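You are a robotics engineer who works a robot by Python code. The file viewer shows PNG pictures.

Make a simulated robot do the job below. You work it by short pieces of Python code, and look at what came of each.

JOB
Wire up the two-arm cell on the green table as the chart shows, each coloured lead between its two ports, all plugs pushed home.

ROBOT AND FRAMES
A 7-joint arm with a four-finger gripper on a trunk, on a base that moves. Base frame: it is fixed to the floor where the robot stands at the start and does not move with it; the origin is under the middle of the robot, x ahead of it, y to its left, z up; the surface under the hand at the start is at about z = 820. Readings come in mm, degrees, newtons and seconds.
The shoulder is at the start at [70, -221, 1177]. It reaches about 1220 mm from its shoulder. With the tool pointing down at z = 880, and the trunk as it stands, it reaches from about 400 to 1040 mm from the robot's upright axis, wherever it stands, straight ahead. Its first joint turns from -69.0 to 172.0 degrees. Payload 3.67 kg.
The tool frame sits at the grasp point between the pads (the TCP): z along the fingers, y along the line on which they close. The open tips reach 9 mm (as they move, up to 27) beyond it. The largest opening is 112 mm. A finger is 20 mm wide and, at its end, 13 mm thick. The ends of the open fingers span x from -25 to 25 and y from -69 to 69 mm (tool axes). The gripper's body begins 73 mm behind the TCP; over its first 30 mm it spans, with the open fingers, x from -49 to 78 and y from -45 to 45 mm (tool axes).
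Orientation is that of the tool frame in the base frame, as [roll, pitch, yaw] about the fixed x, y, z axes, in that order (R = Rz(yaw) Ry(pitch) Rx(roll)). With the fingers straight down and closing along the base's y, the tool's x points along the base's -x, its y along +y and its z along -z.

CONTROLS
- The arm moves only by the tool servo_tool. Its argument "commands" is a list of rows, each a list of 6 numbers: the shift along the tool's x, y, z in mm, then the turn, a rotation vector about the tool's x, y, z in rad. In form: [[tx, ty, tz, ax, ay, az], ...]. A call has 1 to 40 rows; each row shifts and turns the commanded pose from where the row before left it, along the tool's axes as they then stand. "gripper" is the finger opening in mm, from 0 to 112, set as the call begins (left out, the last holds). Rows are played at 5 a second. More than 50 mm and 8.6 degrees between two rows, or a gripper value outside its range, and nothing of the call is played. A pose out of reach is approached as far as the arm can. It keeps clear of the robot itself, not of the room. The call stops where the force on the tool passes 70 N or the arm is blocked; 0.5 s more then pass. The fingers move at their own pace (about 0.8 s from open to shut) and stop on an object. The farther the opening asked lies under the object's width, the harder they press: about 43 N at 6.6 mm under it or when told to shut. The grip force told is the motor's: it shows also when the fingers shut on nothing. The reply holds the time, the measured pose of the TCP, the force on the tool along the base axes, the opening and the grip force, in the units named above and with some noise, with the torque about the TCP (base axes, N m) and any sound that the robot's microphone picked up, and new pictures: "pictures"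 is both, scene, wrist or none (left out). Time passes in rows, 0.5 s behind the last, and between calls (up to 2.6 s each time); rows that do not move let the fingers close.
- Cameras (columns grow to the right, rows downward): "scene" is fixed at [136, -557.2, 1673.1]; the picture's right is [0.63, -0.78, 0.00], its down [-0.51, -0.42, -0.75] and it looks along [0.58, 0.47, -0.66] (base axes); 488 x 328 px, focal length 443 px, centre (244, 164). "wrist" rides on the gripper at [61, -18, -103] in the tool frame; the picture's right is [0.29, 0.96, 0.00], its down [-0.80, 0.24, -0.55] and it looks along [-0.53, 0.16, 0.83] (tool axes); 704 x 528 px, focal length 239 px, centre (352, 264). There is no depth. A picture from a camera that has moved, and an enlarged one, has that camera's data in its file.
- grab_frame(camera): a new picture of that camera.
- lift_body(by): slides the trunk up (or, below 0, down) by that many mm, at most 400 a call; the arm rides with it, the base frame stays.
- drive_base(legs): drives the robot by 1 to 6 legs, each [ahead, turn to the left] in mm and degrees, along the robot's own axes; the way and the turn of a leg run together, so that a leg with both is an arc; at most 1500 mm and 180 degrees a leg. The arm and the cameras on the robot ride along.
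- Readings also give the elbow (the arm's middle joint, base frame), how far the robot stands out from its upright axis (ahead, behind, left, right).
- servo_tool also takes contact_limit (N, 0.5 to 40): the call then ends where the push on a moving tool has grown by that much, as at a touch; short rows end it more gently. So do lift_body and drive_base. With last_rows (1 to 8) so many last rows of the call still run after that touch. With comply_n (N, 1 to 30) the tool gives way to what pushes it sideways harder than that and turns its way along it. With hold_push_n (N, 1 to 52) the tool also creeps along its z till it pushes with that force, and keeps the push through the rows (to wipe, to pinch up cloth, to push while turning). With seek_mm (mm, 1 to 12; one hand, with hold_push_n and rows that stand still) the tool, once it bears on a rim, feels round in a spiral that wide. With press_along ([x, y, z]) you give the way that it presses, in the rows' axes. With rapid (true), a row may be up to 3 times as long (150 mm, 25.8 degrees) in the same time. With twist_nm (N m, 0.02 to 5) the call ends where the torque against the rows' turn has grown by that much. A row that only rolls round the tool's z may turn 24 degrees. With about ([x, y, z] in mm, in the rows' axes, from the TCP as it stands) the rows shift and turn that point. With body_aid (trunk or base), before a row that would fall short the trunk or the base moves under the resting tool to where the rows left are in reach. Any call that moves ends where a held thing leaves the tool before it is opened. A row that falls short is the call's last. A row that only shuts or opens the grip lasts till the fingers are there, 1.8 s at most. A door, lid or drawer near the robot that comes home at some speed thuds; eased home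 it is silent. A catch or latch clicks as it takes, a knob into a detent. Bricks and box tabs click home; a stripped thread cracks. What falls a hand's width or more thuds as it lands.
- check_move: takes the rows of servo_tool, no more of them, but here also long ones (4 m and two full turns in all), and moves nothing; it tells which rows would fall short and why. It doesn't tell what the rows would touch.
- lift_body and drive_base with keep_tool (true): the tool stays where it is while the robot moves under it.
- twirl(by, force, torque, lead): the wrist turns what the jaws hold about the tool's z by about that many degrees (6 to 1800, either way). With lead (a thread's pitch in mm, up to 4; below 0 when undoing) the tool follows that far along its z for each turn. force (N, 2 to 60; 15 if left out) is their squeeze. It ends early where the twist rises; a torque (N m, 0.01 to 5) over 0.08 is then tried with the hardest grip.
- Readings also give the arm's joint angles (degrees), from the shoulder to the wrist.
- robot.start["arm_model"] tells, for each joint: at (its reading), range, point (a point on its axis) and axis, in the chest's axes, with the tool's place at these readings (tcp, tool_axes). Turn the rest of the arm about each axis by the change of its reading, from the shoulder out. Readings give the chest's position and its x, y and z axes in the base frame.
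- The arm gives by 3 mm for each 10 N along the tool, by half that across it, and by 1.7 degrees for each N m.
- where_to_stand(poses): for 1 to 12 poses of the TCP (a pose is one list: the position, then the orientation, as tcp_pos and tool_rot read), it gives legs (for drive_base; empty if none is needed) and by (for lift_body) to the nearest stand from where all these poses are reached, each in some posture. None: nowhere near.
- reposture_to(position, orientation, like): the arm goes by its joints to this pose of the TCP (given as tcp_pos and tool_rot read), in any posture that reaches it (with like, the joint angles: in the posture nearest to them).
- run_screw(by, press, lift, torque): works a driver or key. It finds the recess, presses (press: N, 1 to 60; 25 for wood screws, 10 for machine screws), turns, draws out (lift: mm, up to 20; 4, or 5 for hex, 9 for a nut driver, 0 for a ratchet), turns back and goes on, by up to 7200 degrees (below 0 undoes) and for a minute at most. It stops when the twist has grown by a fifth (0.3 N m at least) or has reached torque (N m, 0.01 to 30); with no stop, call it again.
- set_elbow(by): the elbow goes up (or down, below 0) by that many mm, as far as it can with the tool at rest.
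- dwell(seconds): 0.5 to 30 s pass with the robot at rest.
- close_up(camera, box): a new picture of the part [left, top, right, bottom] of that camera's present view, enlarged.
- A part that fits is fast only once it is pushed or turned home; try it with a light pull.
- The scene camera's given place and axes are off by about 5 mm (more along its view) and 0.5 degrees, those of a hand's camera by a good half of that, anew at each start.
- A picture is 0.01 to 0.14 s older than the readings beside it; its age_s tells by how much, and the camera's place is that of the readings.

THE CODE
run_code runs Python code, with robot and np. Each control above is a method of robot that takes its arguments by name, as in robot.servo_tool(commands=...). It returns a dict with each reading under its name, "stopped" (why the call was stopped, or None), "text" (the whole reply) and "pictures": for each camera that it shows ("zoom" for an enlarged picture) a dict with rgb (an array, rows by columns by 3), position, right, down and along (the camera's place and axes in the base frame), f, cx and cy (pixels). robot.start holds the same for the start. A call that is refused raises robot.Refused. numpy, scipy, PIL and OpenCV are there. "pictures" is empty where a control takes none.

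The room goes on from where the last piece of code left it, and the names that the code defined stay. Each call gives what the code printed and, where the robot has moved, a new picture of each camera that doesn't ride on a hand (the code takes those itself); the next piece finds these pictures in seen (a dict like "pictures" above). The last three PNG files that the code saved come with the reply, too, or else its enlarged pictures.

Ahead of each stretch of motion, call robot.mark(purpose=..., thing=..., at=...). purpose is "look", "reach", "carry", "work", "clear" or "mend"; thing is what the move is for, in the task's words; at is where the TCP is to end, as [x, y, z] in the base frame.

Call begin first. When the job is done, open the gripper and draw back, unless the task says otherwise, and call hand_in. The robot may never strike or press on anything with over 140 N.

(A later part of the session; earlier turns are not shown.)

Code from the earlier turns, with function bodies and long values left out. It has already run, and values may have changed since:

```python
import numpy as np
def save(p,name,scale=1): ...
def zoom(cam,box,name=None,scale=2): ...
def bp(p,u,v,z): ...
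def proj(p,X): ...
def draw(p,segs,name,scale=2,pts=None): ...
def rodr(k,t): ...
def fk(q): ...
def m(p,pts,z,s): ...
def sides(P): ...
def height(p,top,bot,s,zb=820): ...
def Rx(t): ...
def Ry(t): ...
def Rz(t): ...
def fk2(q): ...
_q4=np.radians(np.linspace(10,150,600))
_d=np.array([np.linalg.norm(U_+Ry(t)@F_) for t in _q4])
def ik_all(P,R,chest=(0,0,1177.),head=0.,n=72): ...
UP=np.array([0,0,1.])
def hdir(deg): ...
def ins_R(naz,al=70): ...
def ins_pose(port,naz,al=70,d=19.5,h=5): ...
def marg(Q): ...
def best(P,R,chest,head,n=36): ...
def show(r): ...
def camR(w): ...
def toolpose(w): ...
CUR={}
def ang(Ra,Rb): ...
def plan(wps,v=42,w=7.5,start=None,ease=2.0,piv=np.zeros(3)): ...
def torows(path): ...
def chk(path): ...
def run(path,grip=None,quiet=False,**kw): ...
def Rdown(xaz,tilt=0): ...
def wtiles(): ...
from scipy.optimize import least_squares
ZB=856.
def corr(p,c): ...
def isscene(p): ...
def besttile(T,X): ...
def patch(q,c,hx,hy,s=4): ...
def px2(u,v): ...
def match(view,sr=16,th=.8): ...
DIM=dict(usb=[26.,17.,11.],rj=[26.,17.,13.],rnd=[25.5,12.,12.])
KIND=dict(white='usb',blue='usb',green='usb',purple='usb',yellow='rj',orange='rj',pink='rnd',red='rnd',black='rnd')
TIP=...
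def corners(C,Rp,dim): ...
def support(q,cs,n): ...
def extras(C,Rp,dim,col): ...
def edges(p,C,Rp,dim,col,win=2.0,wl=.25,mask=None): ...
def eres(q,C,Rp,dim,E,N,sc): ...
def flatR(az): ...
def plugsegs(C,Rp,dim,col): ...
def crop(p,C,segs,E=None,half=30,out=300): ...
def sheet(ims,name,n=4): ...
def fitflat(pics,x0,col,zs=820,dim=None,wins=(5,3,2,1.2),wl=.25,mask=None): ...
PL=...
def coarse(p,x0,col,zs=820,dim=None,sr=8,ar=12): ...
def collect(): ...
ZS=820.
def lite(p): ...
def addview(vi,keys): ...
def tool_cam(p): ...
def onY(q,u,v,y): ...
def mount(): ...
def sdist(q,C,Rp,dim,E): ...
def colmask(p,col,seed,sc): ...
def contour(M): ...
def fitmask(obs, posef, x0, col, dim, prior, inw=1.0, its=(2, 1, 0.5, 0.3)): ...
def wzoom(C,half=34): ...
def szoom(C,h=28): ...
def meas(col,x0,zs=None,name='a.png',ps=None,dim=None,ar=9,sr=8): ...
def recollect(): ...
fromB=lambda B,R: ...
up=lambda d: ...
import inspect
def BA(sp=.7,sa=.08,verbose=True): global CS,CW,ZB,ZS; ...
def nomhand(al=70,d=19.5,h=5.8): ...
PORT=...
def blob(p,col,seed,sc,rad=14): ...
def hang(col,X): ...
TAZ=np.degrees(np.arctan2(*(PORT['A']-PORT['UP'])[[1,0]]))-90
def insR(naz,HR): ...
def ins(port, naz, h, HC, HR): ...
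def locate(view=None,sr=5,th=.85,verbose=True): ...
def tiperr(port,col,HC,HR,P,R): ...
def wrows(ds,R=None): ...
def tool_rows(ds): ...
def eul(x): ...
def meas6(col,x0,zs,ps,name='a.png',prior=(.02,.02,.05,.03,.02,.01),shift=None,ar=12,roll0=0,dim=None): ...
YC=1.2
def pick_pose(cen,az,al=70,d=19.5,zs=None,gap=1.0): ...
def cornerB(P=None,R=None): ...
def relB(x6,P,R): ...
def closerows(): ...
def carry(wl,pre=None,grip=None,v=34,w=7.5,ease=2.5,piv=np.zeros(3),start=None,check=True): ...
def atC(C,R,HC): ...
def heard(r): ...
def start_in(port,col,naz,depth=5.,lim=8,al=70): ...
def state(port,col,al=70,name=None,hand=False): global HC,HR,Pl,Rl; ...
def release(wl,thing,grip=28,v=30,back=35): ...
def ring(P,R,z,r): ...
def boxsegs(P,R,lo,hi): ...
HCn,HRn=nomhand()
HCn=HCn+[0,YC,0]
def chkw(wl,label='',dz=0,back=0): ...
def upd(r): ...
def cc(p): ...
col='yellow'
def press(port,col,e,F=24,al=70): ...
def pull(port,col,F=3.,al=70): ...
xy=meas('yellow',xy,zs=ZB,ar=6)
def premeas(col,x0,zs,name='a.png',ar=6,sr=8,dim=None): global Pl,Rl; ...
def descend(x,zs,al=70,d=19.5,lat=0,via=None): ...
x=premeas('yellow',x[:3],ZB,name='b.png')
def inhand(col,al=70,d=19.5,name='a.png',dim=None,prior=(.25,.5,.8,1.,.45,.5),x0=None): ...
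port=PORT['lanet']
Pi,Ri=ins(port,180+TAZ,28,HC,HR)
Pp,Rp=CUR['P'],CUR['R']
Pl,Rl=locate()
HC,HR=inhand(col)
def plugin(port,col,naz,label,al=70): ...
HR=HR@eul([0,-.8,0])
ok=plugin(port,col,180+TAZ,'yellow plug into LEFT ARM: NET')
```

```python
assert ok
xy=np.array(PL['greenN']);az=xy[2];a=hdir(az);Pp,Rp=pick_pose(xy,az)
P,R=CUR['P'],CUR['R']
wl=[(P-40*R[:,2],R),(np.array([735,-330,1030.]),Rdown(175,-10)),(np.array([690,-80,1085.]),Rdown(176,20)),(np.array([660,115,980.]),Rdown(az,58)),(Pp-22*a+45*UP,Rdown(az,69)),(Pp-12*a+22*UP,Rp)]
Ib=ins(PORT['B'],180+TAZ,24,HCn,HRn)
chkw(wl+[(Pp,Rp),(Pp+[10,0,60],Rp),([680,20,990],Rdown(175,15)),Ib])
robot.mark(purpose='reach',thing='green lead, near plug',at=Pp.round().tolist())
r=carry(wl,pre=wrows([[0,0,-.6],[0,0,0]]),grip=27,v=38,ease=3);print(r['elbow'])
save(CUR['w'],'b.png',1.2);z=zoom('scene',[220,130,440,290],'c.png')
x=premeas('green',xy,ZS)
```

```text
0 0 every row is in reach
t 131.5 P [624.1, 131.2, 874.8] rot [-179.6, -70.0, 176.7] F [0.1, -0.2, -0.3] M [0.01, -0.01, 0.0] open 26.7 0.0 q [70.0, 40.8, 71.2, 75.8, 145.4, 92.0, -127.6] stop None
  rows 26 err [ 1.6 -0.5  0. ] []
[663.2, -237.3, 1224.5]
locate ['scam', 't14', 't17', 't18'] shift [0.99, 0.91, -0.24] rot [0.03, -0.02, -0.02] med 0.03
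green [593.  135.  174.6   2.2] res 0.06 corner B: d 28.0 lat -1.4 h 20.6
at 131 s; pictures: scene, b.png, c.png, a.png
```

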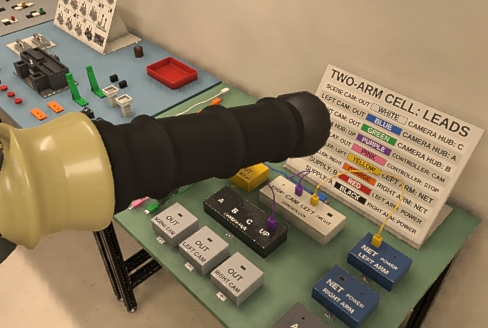

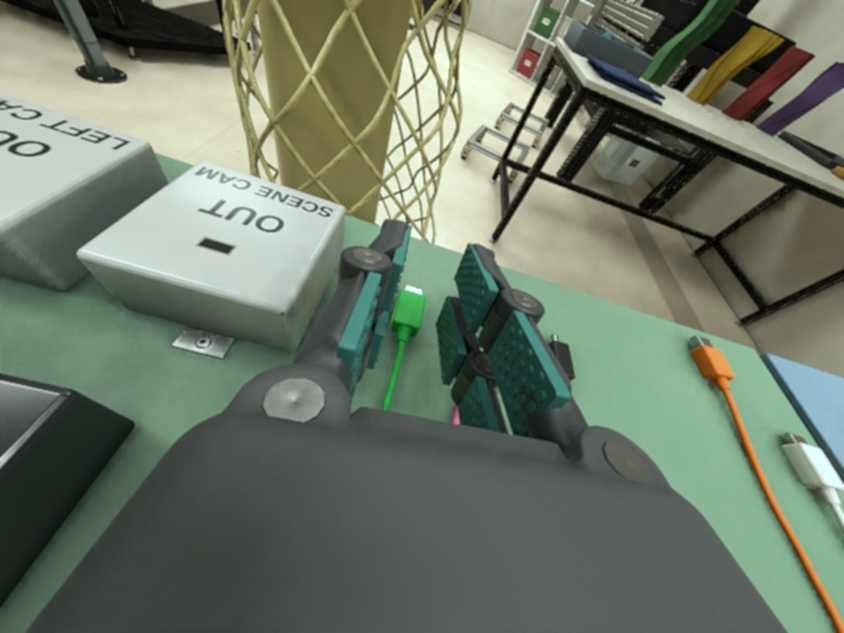

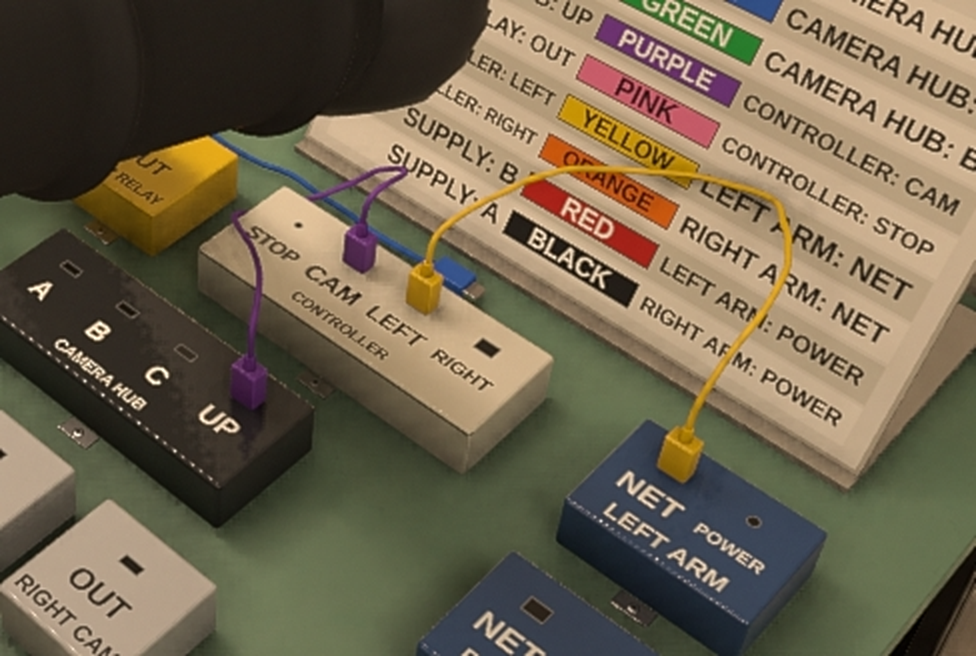

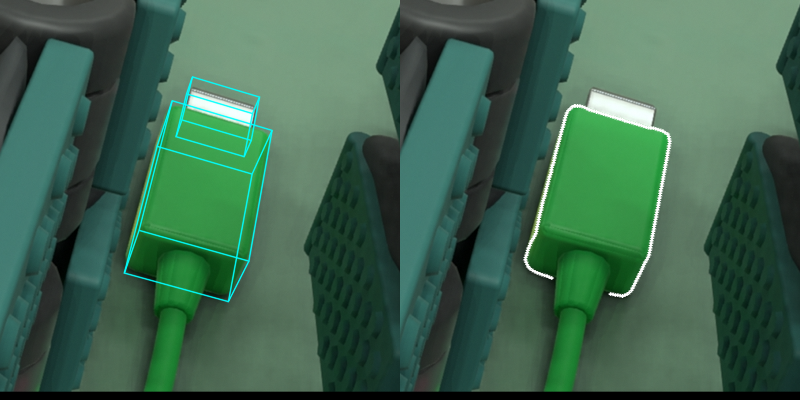

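```python
src=inspect.getsource(premeas) if False else None
def premeas(col,x0,zs,name='a.png',ar=6,sr=8,dim=None,zp=4.):
    global Pl,Rl
    dim=dim or DIM[KIND[col]]
    Pl,Rl=locate();Pw,Rw=toolpose(CUR['w'])
    if np.linalg.norm(Pl-Pw)<1e-3: Pl=CUR['P'].copy();zp=min(zp,1.)
    C=np.r_[x0[:2],zs+dim[2]/2];p=wzoom(C);Rd=Rl@Rw.T
    q=cc(p);q['position']=Pl+Rd@(q['position']-Pw)
    for k in('right','down','along'): q[k]=Rd@q[k]
    x1,s=coarse(p,x0,col,zs,dim,ar=ar,sr=sr);C=np.r_[x1[:2],C[2]];q0=cc(p)
    E=contour(colmask(p,col,proj(q0,C),q['f']/((C-q['position'])@q['along'])))
    pf=lambda x:(np.r_[x[:2],C[2]+x[3]],flatR(x[2]))
    x,sel,e=fitmask([(q,E)],pf,np.r_[x1,0],col,dim,np.array([.02,.02,.02,zp]),inw=.6);Cc,Rp=pf(x);Cv=Pw+Rd.T@(Cc-Pl)
    if name: sheet([crop(p,Cv,plugsegs(Cv,Rd.T@Rp,dim,col),None,32,400),crop(p,Cv,[],sel[0][1][::2],32,400)],name,2)
    b=Rp.T@(cornerB(Pl,Rl)-Cc);print(col,x,'res',round(e,2),'corner B: d',round(13.2-b[0],1),'lat',round(b[1],1),'h',round(b[2]+dim[2]/2,1))
    return x
x=premeas('green',x[:3],ZS)
r=descend(x,ZS)
x=premeas('green',x[:3],ZS,name='b.png')
```

```text
locate ['scam', 't14', 't17', 't18'] shift [0.99, 0.91, -0.24] rot [0.03, -0.03, -0.02] med 0.03
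green [591.4 135.3 174.8   0.2] res 0.12 corner B: d 29.7 lat -1.1 h 22.6
t 134.3 P [612.9, 129.7, 852.6] rot [-179.8, -70.2, 174.6] F [0.2, -0.9, 2.4] M [0.04, 0.06, -0.04] open 26.7 0.0 q [68.1, 40.9, 71.3, 75.6, 145.7, 89.4, -127.9] stop stopped in row 11: the force on the tool changed by as much as was asked; the commanded pose now lies on the row's line, as far along as the tool got
locate ['scam', 't14', 't17'] shift [0.48, 0.72, -0.17] rot [0.03, 0.01, -0.02] med 0.05
green [591.2 135.1 174.2   0.1] res 0.08 corner B: d 19.0 lat -0.3 h 0.3
at 134 s; pictures: scene, a.png, b.png
```

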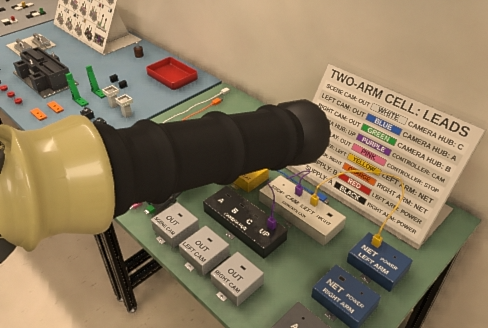

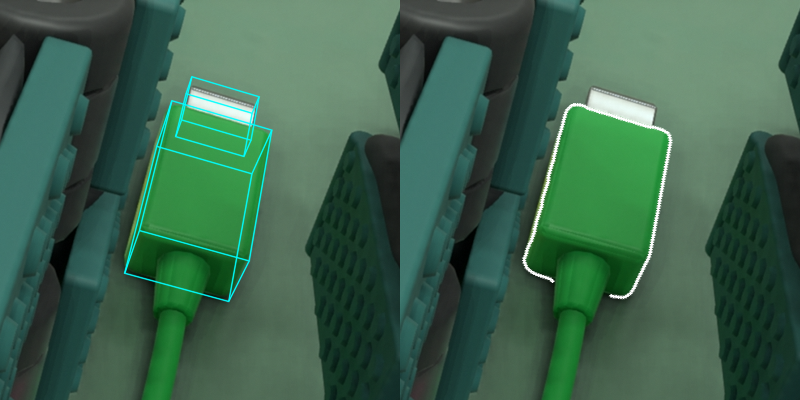

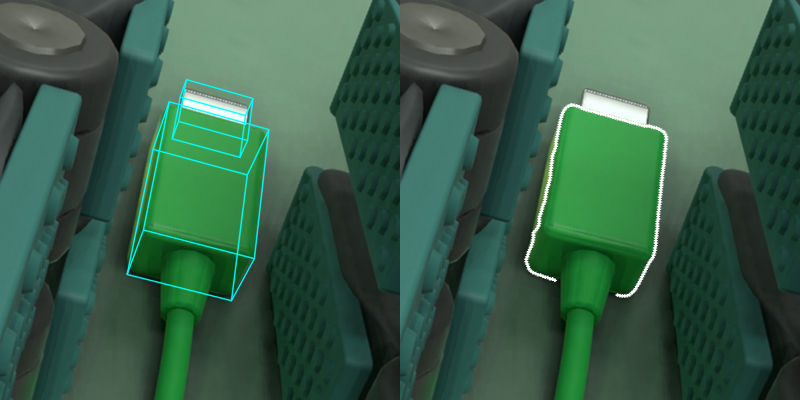

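```python
col='green';HC,HR=HCn.copy(),HRn.copy()
port=PORT['B'];Pi,Ri=ins(port,180+TAZ,24,HC,HR);Pp,Rp=CUR['P'],CUR['R']
robot.mark(purpose='carry',thing='green lead, near plug',at=Pi.round().tolist())
r=carry([(Pp+[6,0,60],Rdown(175,62)),(np.array([660,50,975.]),Rdown(175,22)),(Pi+[-2,15,32],Rdown(174.5,-14)),(Pi,Ri)],pre=closerows(),grip=6,v=30,ease=3);print(r['elbow'])
save(CUR['w'],'b.png',1.2)
Pl,Rl=locate();HC,HR=inhand(col);tip=tiperr(port,col,HC,HR,Pl,Rl)
```

```text
t 138.9 P [696.7, -58.4, 921.1] rot [179.6, 19.6, 174.0] F [-0.2, 0.5, -0.9] M [0.0, 0.01, 0.0] open 18.0 42.8 q [92.6, 70.0, 53.3, 125.3, 47.8, 65.6, -74.4] stop None
  rows 20 err [-0.6 -0.1  1.1] []
[589.4, -470.9, 1363.6]
locate ['right', 'scam', 't3', 't4', 't10', 't11', 't12', 't13', 't20', 't21'] shift [0.36, 1.72, -0.31] rot [-0.06, 0.01, -0.01] med 0.03
in hand: along,lat,up,roll,pitch,yaw [-0.57, -0.37, -0.01, 0.2, 0.2, 1.96] res 0.14
tip-port (table axes) [-0.82, 0.24, 14.77] axis lean [-0.1, -1.7] n az 179.7
at 139 s; pictures: scene, b.png, a.png
```

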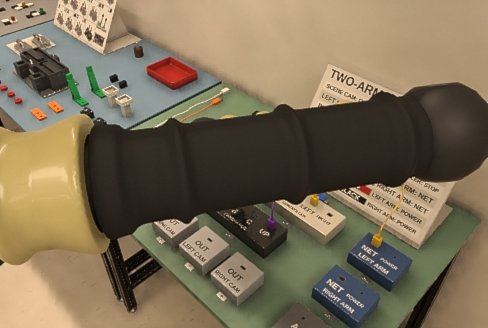

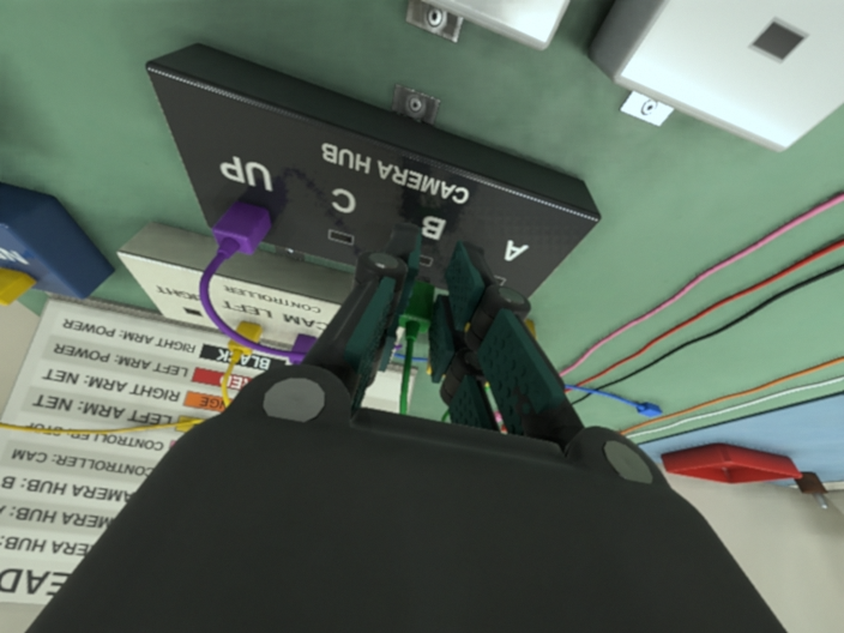

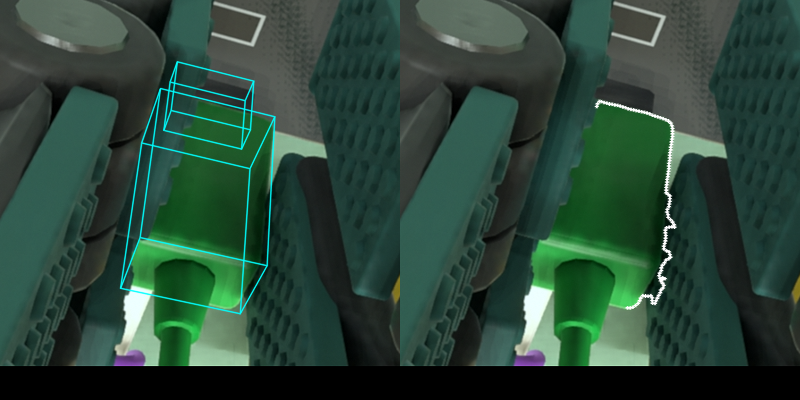

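```python
PRI=(.25,4,1.,4,.7,4)
HC,HR=inhand(col,prior=PRI);tip=tiperr(port,col,HC,HR,Pl,Rl)
ok=plugin(port,col,180+TAZ,'green plug into CAMERA HUB: B')
save(zoom('wrist',[290,150,430,290]),'c.png',1.)
```

```text
in hand: along,lat,up,roll,pitch,yaw [-0.95, -0.14, 0.57, 0.01, 1.01, 0.16] res 0.19
tip-port (table axes) [-1.07, 0.73, 15.14] axis lean [0.7, 0.1] n az 179.8
start F [-1.2, -0.4, 4.7] None []
tip-port (table axes) [-0.21, -0.12, -2.61] axis lean [0.4, -0.3] n az 179.8
NOT IN
at 141 s; pictures: scene, a.png, c.png
```

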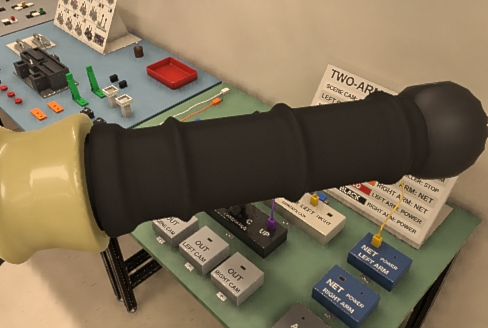

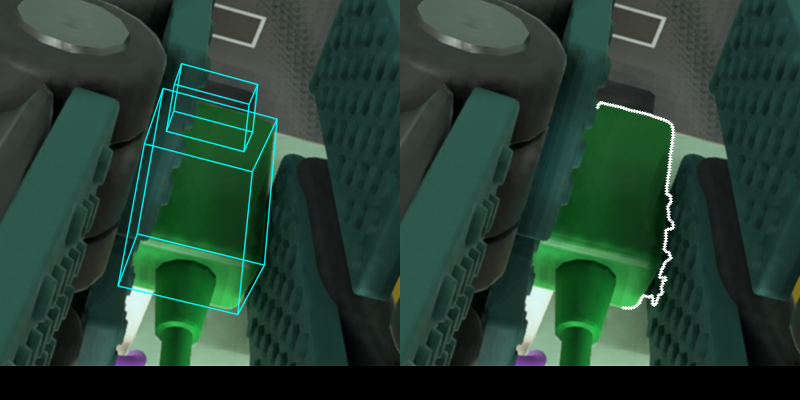

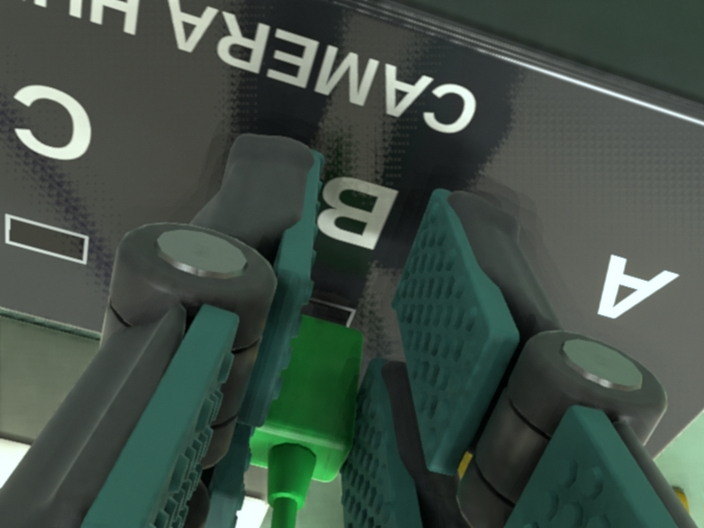

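```python
def finish(port,col,e,al=70):
    tl=TIP[col][0]
    e,r=press(port,col,e,al=al);z0=e[2];snap=any('snap' in h or 'click' in h for h in heard(r))
    if not snap or z0>-tl+1.3: print('NOT HOME?');return False
    e,r=pull(port,col,al=al)
    ok=e[2]-z0<.7;print('home' if ok else 'ROSE');return ok
def plugin(port,col,naz,label,al=70):
    tl=TIP[col][0]
    robot.mark(purpose='work',thing=label,at=ins(port,naz,0,HC,HR)[0].round().tolist())
    e,r=start_in(port,col,naz,depth=tl*.6,al=al,lim=9)
    if e[2]>-2.2: print('NOT IN');return False
    return finish(port,col,e,al)
e=state(port,col);ok=finish(port,col,e)
save(zoom('wrist',[290,150,430,290]),'c.png',1.)
xy=np.array([1080,88,-4.]);az=xy[2];a=hdir(az);Pp,Rp=pick_pose(xy,az)
P,R=CUR['P'],CUR['R']
wl=[(P-40*R[:,2],R),(np.array([680,-20,1040.]),Rdown(150,-5)),(np.array([850,90,1070.]),Rdown(60,25)),(Pp-50*a+70*UP,Rdown(az+6,62)),(Pp-12*a+22*UP,Rp)]
chkw(wl+[(Pp,Rp)])
```

```text
tip-port (table axes) [-0.21, -0.13, -2.61] axis lean [0.4, -0.3] n az 179.8
press F [-1.2, -2.8, 25.2] M [-0.16, -0.64, -0.08] None ['heard: snap']
tip-port (table axes) [-0.21, 0.01, -9.19] axis lean [1.7, -0.3] n az 179.7
pull F [-0.99, 1.82, -4.09] []
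tip-port (table axes) [-0.38, -0.03, -8.94] axis lean [0.0, -0.2] n az 179.9
home
 0 0 every row is in reach
at 144 s; pictures: scene, c.png
```

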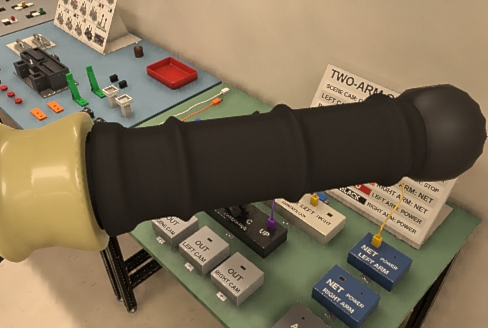

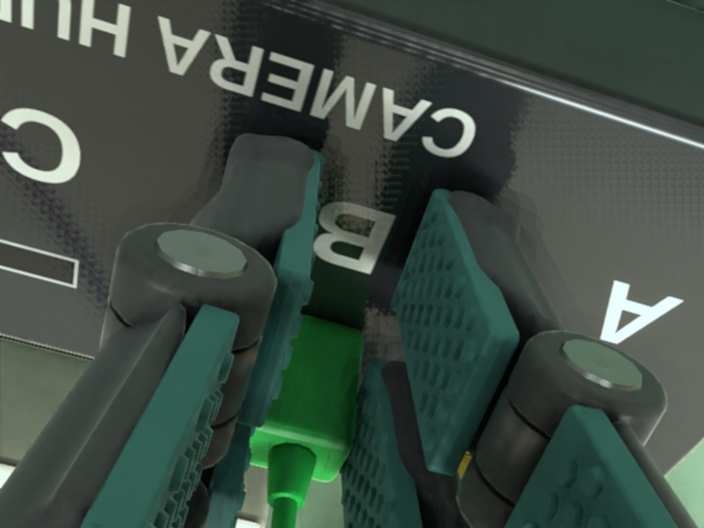

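```python
assert ok
robot.mark(purpose='reach',thing='green lead, far plug',at=Pp.round().tolist())
r=carry(wl[:2]+[(np.array([850,80,1070.]),Rdown(65,22)),(np.array([960,88,990.]),Rdown(15,48))],pre=wrows([[0,0,-1.2],[0,0,0]]),grip=27,v=36,ease=3);print(r['elbow'])
save(CUR['w'],'b.png',1.5);z=zoom('scene',[170,90,390,290],'c.png')
```

```text
t 150.9 P [960.5, 85.5, 991.3] rot [-179.5, -48.1, 14.8] F [0.2, -0.8, -0.2] M [-0.02, 0.0, 0.0] open 26.7 0.0 q [79.0, 57.8, 77.0, 99.0, 27.7, 52.7, 85.7] stop None
  rows 30 err [0.1 0.4 1.4] []
[640.1, -375.0, 1317.8]
at 151 s; pictures: scene, b.png, c.png
```

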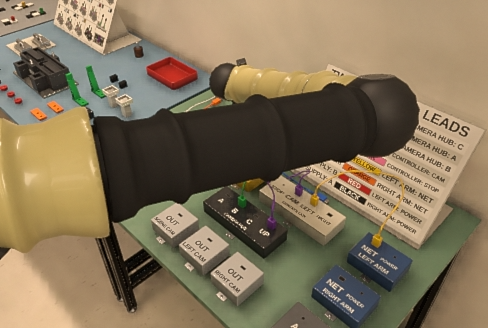

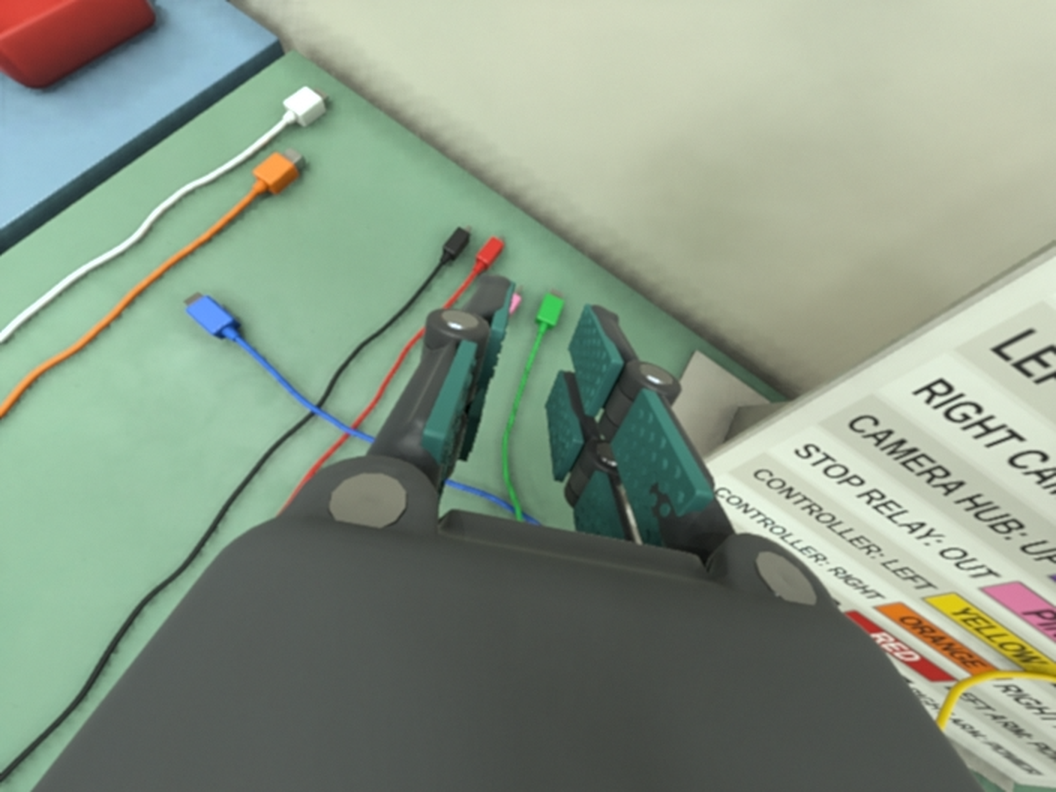

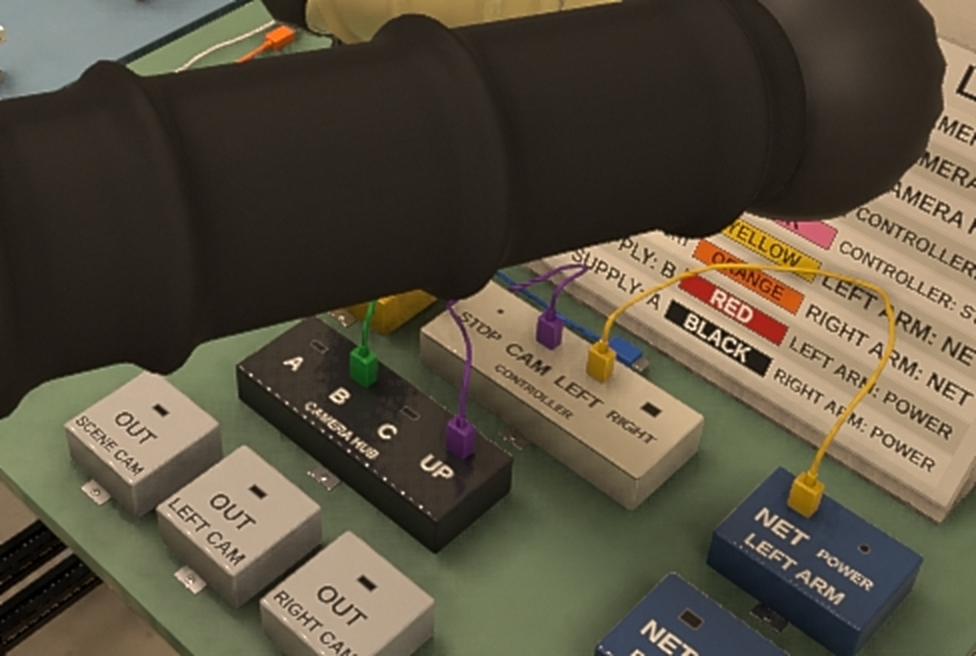

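```python
def findplug(col,u,v,az,zs,p=None,s=1.5,**k):
    p=p or CUR['w'];X=bp(cc(p),u/s,v/s,zs+8);return meas(col,(X[0],X[1],az),zs=zs,**k)
xy=findplug('green',550,308,-2,ZS,name=None)
def prepick(xy,zs,al=70,via=[],grip=None,pre=None,v=30,back=12,h=22):
    az=xy[2];a=hdir(az);Pp,Rp=pick_pose(xy,az,al,zs=zs)
    return carry(list(via)+[(Pp-(back+10)*a+(h+25)*UP,Rdown(az,al-2)),(Pp-back*a+h*UP,Rp)],v=v,ease=3,grip=grip,pre=pre)
r=prepick(xy,ZS)
x=premeas('green',xy,ZS)
r=descend(x,ZS)
x=premeas('green',x[:3],ZS,name='b.png')
```

```text
green [1085.8   91.9    6.5] res 0.13 cornerB rel: d 134.9 lat 10.2 h 135.8
t 153.1 P [1053.1, 88.4, 875.3] rot [179.8, -70.2, 6.7] F [-0.8, -0.5, -0.3] M [0.01, 0.01, -0.01] open 26.7 0.1 q [64.5, 45.9, 79.2, 76.3, -10.1, 53.8, 115.7] stop None
  rows 9 err [0.6 0.6 0.3] []
locate [] shift [0.0, 0.0, 0.0] rot [0.0, 0.0, 0.0] med None
green [1084.8   91.     6.1    1.3] res 0.06 corner B: d 29.6 lat 1.3 h 22.0
t 155.8 P [1063.7, 89.3, 852.7] rot [180.0, -70.4, 6.2] F [0.3, -0.1, 3.5] M [0.0, -0.07, 0.04] open 26.7 0.0 q [63.4, 43.8, 79.0, 71.9, -11.1, 52.2, 117.6] stop stopped in row 11: the force on the tool changed by as much as was asked; the commanded pose now lies on the row's line, as far along as the tool got
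locate [] shift [0.0, -0.0, 0.0] rot [0.0, 0.0, 0.0] med None
green [1084.7   91.1    6.3    0.7] res 0.06 corner B: d 18.6 lat 0.5 h 0.5
at 156 s; pictures: scene, a.png, b.png
```

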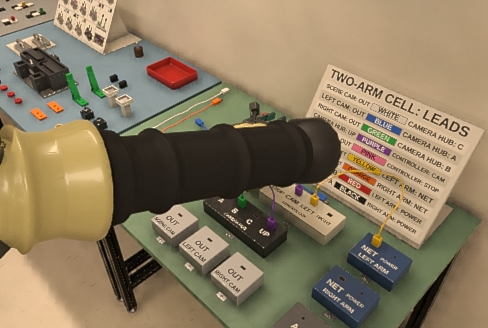

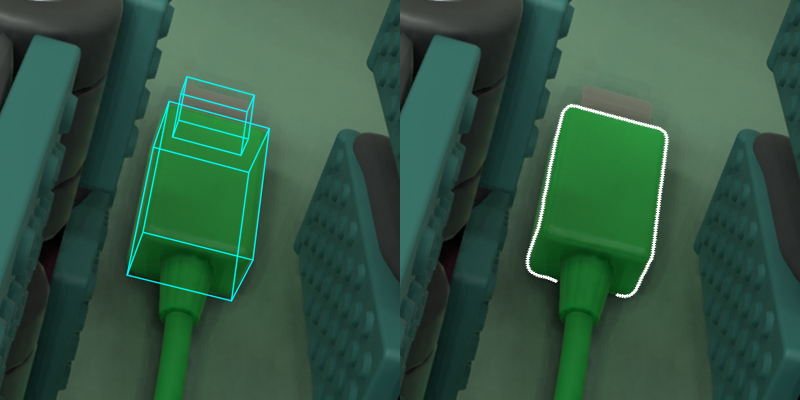

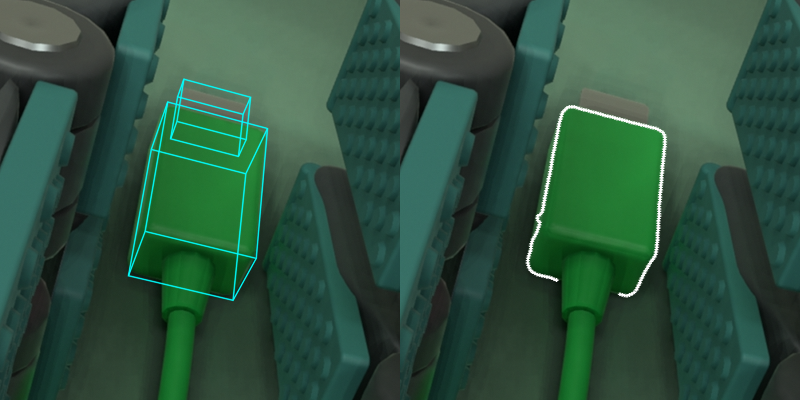

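```python
HC,HR=HCn.copy(),HRn.copy()
port=PORT['rcam'];Pi,Ri=ins(port,TAZ,24,HC,HR);Pp,Rp=CUR['P'],CUR['R']
wl=[(Pp+[-8,0,50],Rdown(6,66)),(np.array([930,50,1130.]),Rdown(3,35)),(np.array([720,-50,1230.]),Rdown(0,0)),(np.array([540,-140,1150.]),Rdown(-5,-25)),(np.array([495,-175,1020.]),Rdown(-5,-32)),(Pi+[-35,0,22],Rdown(-5.8,-23)),(Pi,Ri)]
chkw(wl);print(_d.min(),np.interp(np.radians(144),_q4,_d))
save(CUR['w'],'a.png',.3)
```

```text
0 0 every row is in reach
331.5903242243233 380.3512101736153
at 156 s; pictures: scene, a.png
```

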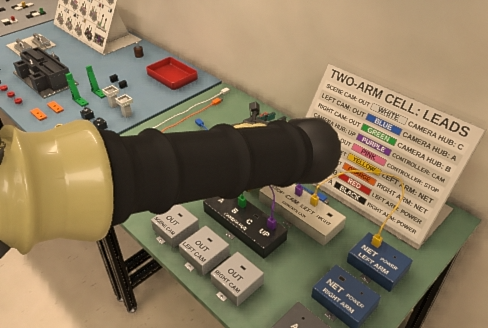

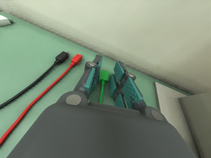

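```python
robot.mark(purpose='carry',thing='green lead, far plug',at=Pi.round().tolist())
r=carry(wl,pre=wrows([[0,0,1.2],[0,0,0],[0,0,0]]),grip=6,v=38,ease=3);print(r['elbow'])
save(CUR['w'],'b.png',1.2);z=zoom('scene',[140,130,340,320],'c.png')
Pl,Rl=locate();HC,HR=inhand(col,prior=PRI);tip=tiperr(port,col,HC,HR,Pl,Rl)
```

```text
t 163.2 P [605.2, -184.0, 921.8] rot [179.9, 20.2, -5.9] F [-0.2, 0.2, -0.2] M [0.0, 0.01, 0.01] open 17.8 42.9 q [84.7, 85.3, 63.4, 119.0, 93.3, 70.0, 65.4] stop None
  rows 35 err [ 0.2 -0.2  2. ] []
[489.2, -568.1, 1357.8]
locate ['supA', 'scam', 't14', 't15', 't17', 't18'] shift [-0.42, 1.28, -0.07] rot [-0.08, 0.08, 0.01] med 0.03
in hand: along,lat,up,roll,pitch,yaw [-0.33, -0.03, -0.07, 0.01, 1.21, 0.15] res 0.1
tip-port (table axes) [0.06, 1.6, 16.17] axis lean [-1.6, 0.1] n az -0.1
at 163 s; pictures: scene, b.png, c.png, a.png
```

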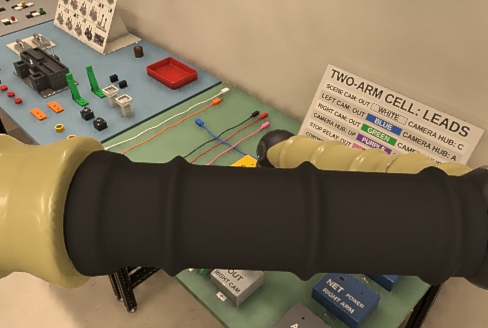

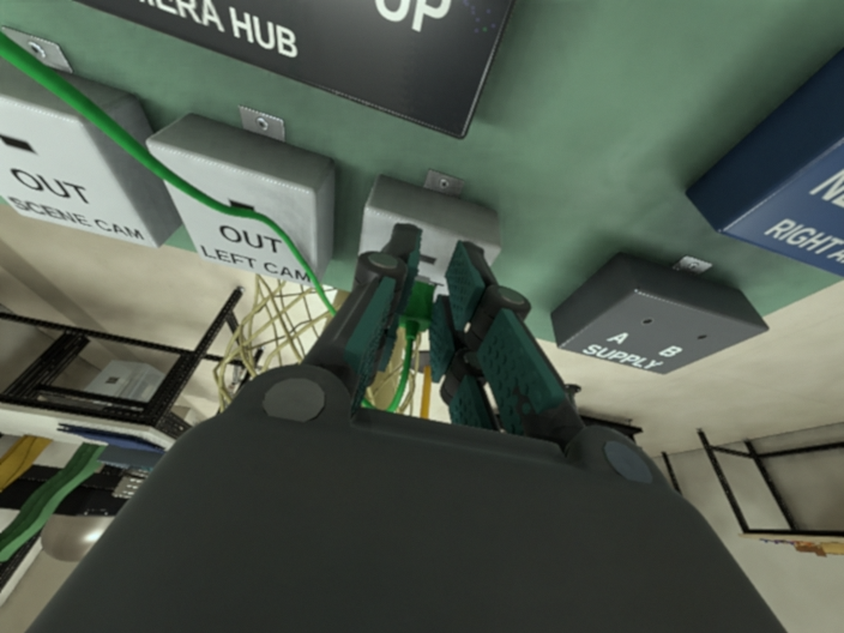

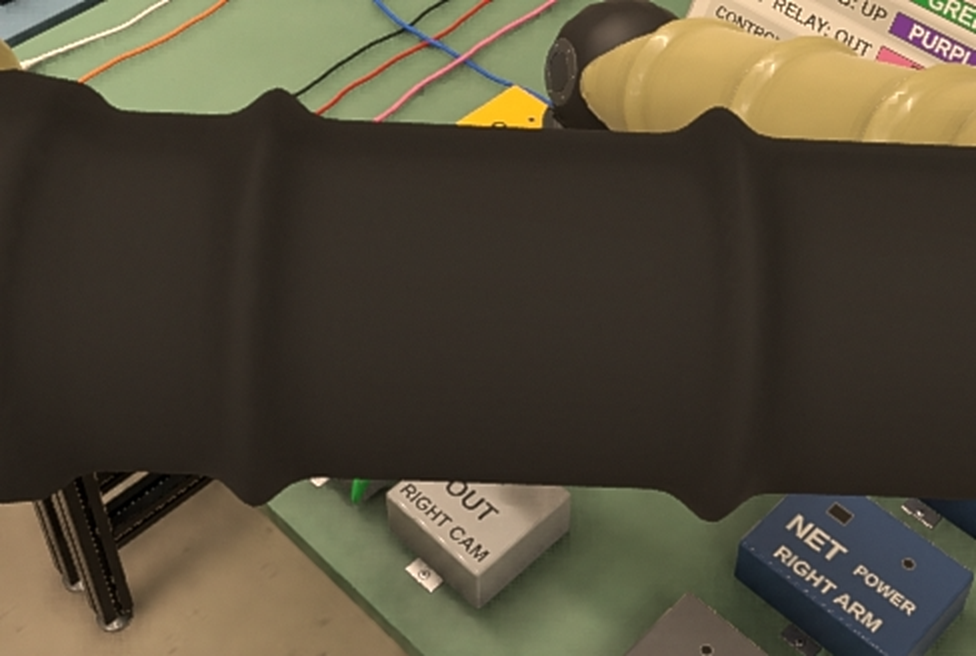

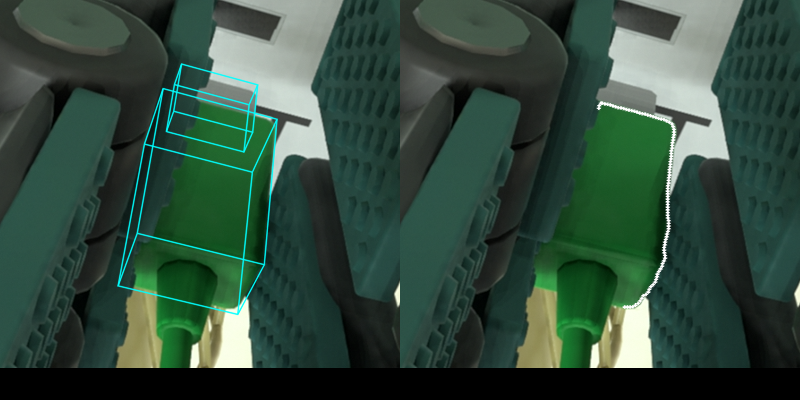

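```python
HR=HR@eul([0,-.6,0])
ok=plugin(port,col,TAZ,'green plug into RIGHT CAM: OUT')
save(zoom('wrist',[290,150,430,290]),'c.png',1.)
```

```text
start F [-1.5, -0.5, 4.9] None []
tip-port (table axes) [-0.37, -0.15, -3.56] axis lean [-0.2, -0.2] n az -0.0
press F [-0.9, -6.0, 26.6] M [-0.02, 0.74, 0.21] None ['heard: snap']
tip-port (table axes) [-0.39, -0.17, -9.77] axis lean [-0.9, -0.3] n az 0.2
pull F [0.08, 0.1, -7.58] []
tip-port (table axes) [-0.19, -0.35, -8.61] axis lean [0.5, -0.1] n az -0.1
ROSE
at 169 s; pictures: scene, c.png
```

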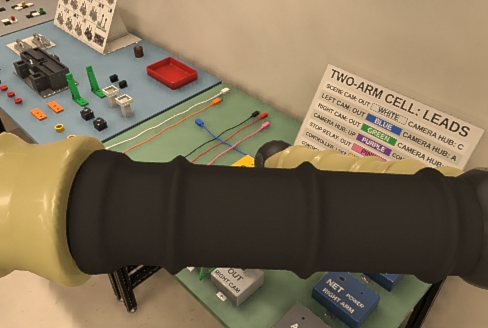

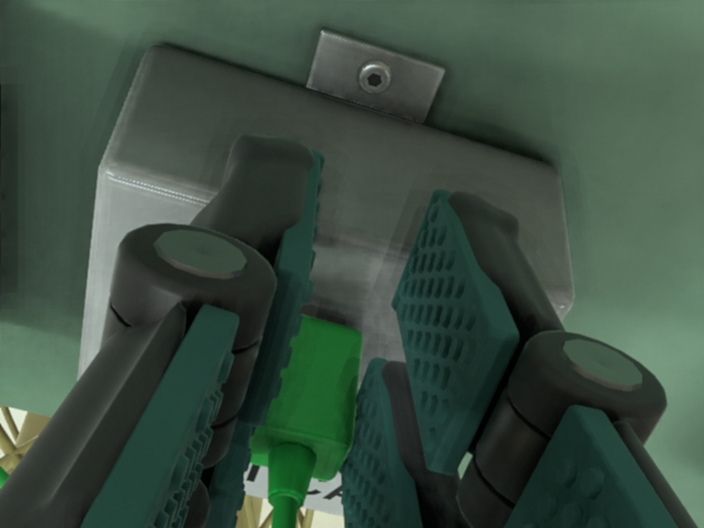

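```python
def Fz(): return CUR['r'].get('mean force',CUR['r']['force'])[2]
def pull(port,col,F=3.,al=70):
    k=.36
    for i in range(3):
        f0=Fz();tot=(f0+(F if i else 1.5))*k
        rows=[[0,0,tot*.45],[0,0,tot*.35],[0,0,tot*.2]] if tot>3 else [[0,0,tot]]
        r=robot.servo_tool(commands=wrows(rows+[[0,0,0]]*2));upd(r);print('pull F',r['mean force'],heard(r))
        if Fz()<-1.5: break
        if i==0: k=float(np.clip(tot/(f0-Fz()),.34,.5))
    return state(port,col,al),r
r=robot.servo_tool(commands=wrows([[0,0,-1.8]]*6+[[0,0,0]]*2));upd(r);print(r['mean force'],heard(r))
e=state(port,col);z0=e[2]
e,r=pull(port,col);print(e[2]-z0)
save(zoom('wrist',[290,150,430,290]),'c.png',1.)
```

```text
[0.53, -4.22, 19.59] []
tip-port (table axes) [-0.37, -0.09, -9.74] axis lean [-0.7, -0.2] n az 0.1
pull F [-0.51, -1.57, -1.83] []
tip-port (table axes) [-0.2, -0.26, -9.58] axis lean [0.1, -0.1] n az -0.0
0.16118242555580764
at 172 s; pictures: scene, c.png
```

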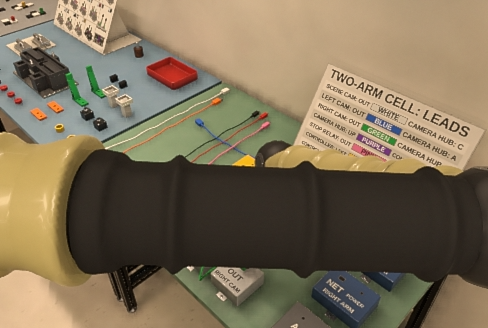

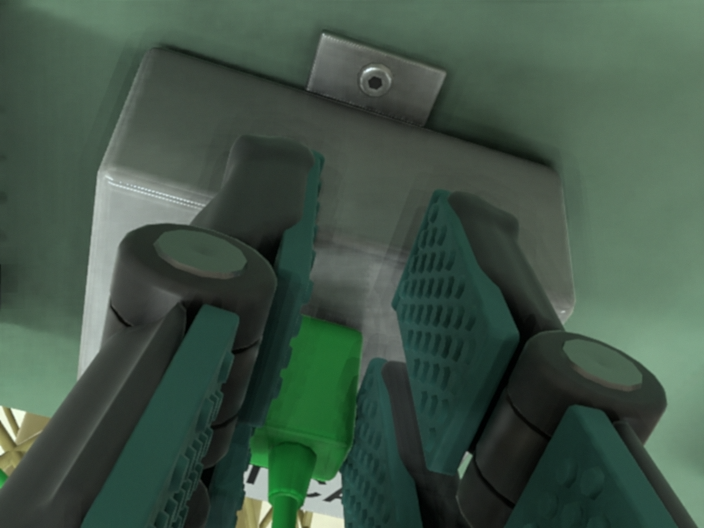

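```python
col='pink';xy=np.array(PL['pinkF']);az=xy[2];Pp,Rp=pick_pose(xy,az)
P,R=CUR['P'],CUR['R']
robot.mark(purpose='reach',thing='pink lead, far plug',at=Pp.round().tolist())
r=prepick(xy,ZS,via=[(P-40*R[:,2],R),(np.array([645,-175,1040.]),Rdown(-5,-12)),(np.array([820,10,1090.]),Rdown(-4,25)),(np.array([980,120,985.]),Rdown(-3,58))],grip=23,pre=wrows([[0,0,-.6],[0,0,0]]),v=38);print(r['elbow'])
save(CUR['w'],'b.png',1.2);z=zoom('scene',[140,130,340,320],'c.png')
x=premeas(col,xy,ZS)
```

```text
t 178.0 P [1032.0, 127.3, 875.7] rot [-179.3, -70.4, -3.7] F [0.0, -0.3, 0.4] M [0.01, -0.02, 0.0] open 22.9 0.0 q [70.6, 39.1, 69.9, 75.5, 0.0, 66.6, 120.5] stop None
  rows 26 err [ 0.2 -0.1  0.8] []
[663.3, -219.3, 1226.2]
locate [] shift [0.0, 0.0, 0.0] rot [0.0, 0.0, 0.0] med None
pink [1066.7  124.9   -3.8    1.5] res 0.19 corner B: d 31.6 lat 1.2 h 22.5
at 178 s; pictures: scene, b.png, c.png, a.png
```

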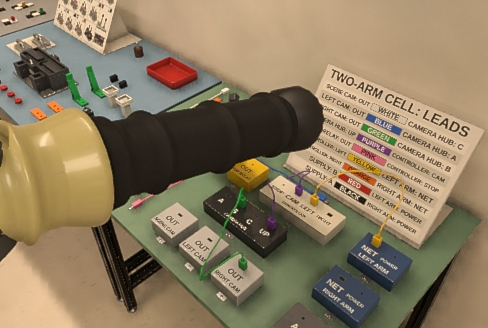

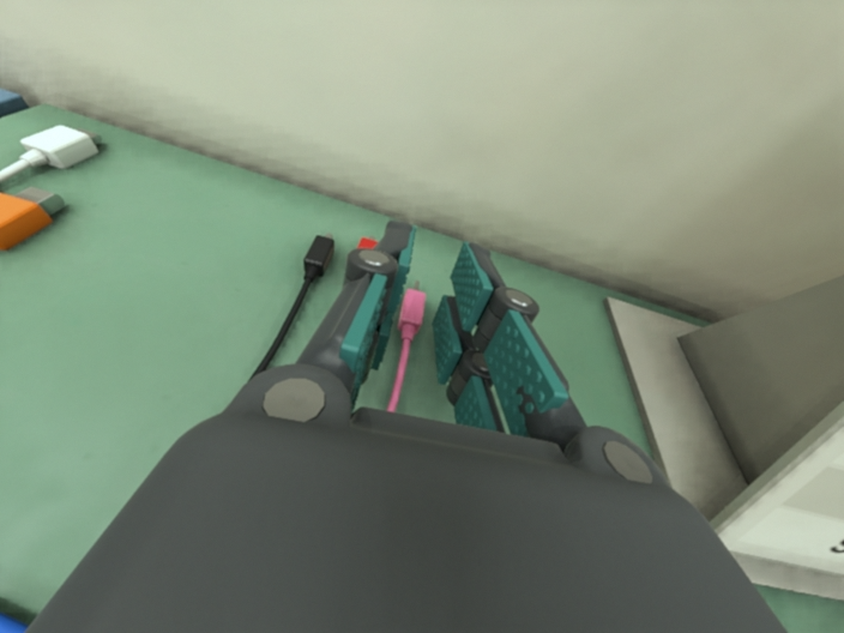

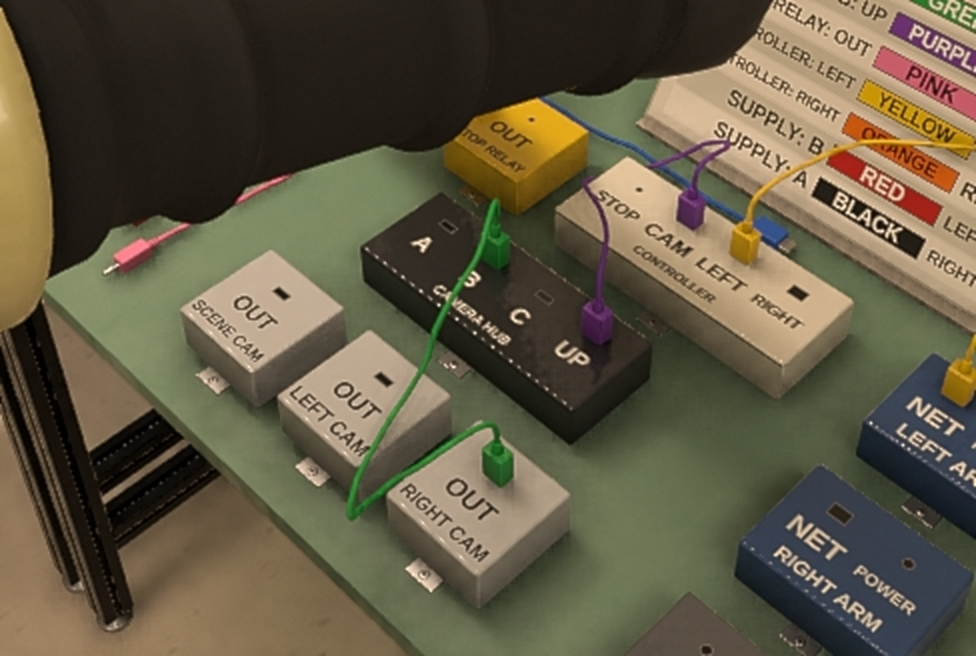

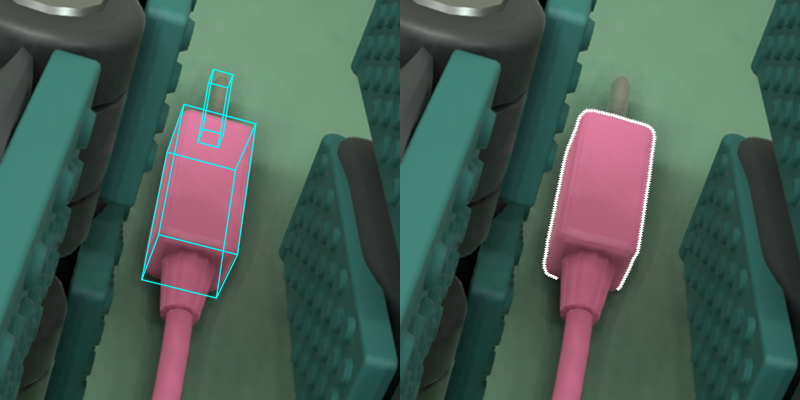

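```python
DIM['rnd']=[26.2,12.1,12.1]
x=premeas(col,x[:3],ZS)
r=descend(x,ZS)
x=premeas(col,x[:3],ZS,name='b.png')
```

```text
locate [] shift [0.0, 0.0, 0.0] rot [0.0, 0.0, 0.0] med None
pink [1066.7  124.9   -3.8    2.1] res 0.22 corner B: d 31.6 lat 1.2 h 21.8
t 181.2 P [1043.8, 126.2, 853.5] rot [179.7, -69.9, -3.4] F [0.3, 0.7, 1.3] M [0.02, -0.01, 0.01] open 22.9 0.1 q [69.2, 37.2, 69.7, 70.8, 0.2, 64.4, 121.3] stop stopped in row 12: the force on the tool changed by as much as was asked; the commanded pose now lies on the row's line, as far along as the tool got
locate [] shift [0.0, -0.0, 0.0] rot [0.0, 0.0, 0.0] med None
pink [1066.8  124.6   -3.     2. ] res 0.2 corner B: d 20.4 lat 0.2 h -0.3
at 181 s; pictures: scene, a.png, b.png
```

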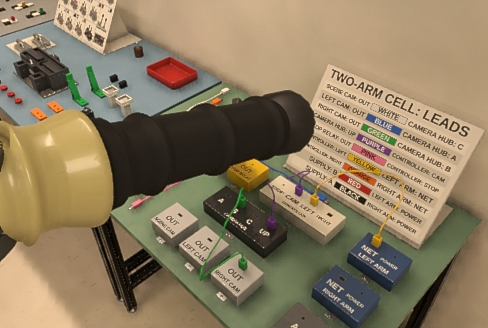

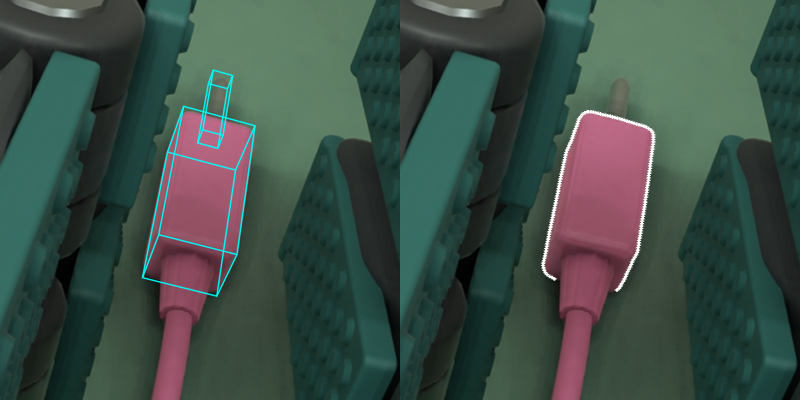

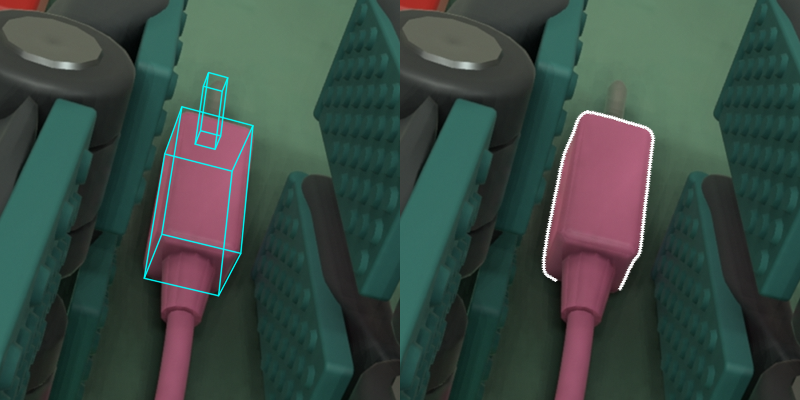

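```python
def freefit(col,x,zs,name='a.png',pr=(.02,.02,.3,.02,.02,.02,.3,.3,.3)):
    dim=np.array(DIM[KIND[col]]);C=np.r_[x[:2],zs+6];p=wzoom(C);q=cc(p);q['position']=q['position']+(Pl-toolpose(CUR['w'])[0])
    sc=q['f']/((C-q['position'])@q['along']);E=contour(colmask(p,col,proj(q,C),sc))
    _,sel,_=fitmask([(q,E)],lambda y:(y[:3],eul(y[3:])),np.r_[C,0,0,x[2]],col,dim,np.array(pr[:6]));E=sel[0][1]
    y0=np.r_[C,0,0,x[2],dim];f=lambda y:np.r_[sdist(q,y[:3],eul(y[3:6]),y[6:],E)/sc,(y-y0)*pr]
    s=least_squares(f,y0,loss='cauchy',f_scale=.3);y=s.x;print('free',y,'res',np.median(np.abs(s.fun)).round(2))
    sh=Pl-toolpose(CUR['w'])[0];sheet([crop(p,y[:3]-sh,plugsegs(y[:3]-sh,eul(y[3:6]),y[6:],col),None,26,500),crop(p,y[:3]-sh,[],None,26,500)],name,2)
    print('corner B in plug axes',eul(y[3:6]).T@(cornerB(Pl,Rl)-y[:3]),'cornerB z',cornerB(Pl,Rl)[2]);return y
y=freefit(col,x,ZS)
y=freefit(col,x,ZS,name='b.png',pr=(.02,.02,3,2,2,.02,.03,.03,.03))
```

```text
free [1068.1  124.3  825.5    1.6    2.2   -4.5   26.8   12.8   12.8] res 0.05
corner B in plug axes [-8.4  0.1 -4.9] cornerB z 820.9240549078514
free [1068.1  124.3  825.2    0.8   -0.    -3.5   25.5   12.7   14.1] res 0.06
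corner B in plug axes [-8.6  0.3 -4.3] cornerB z 820.9240549078514
at 181 s; pictures: a.png, b.png
```

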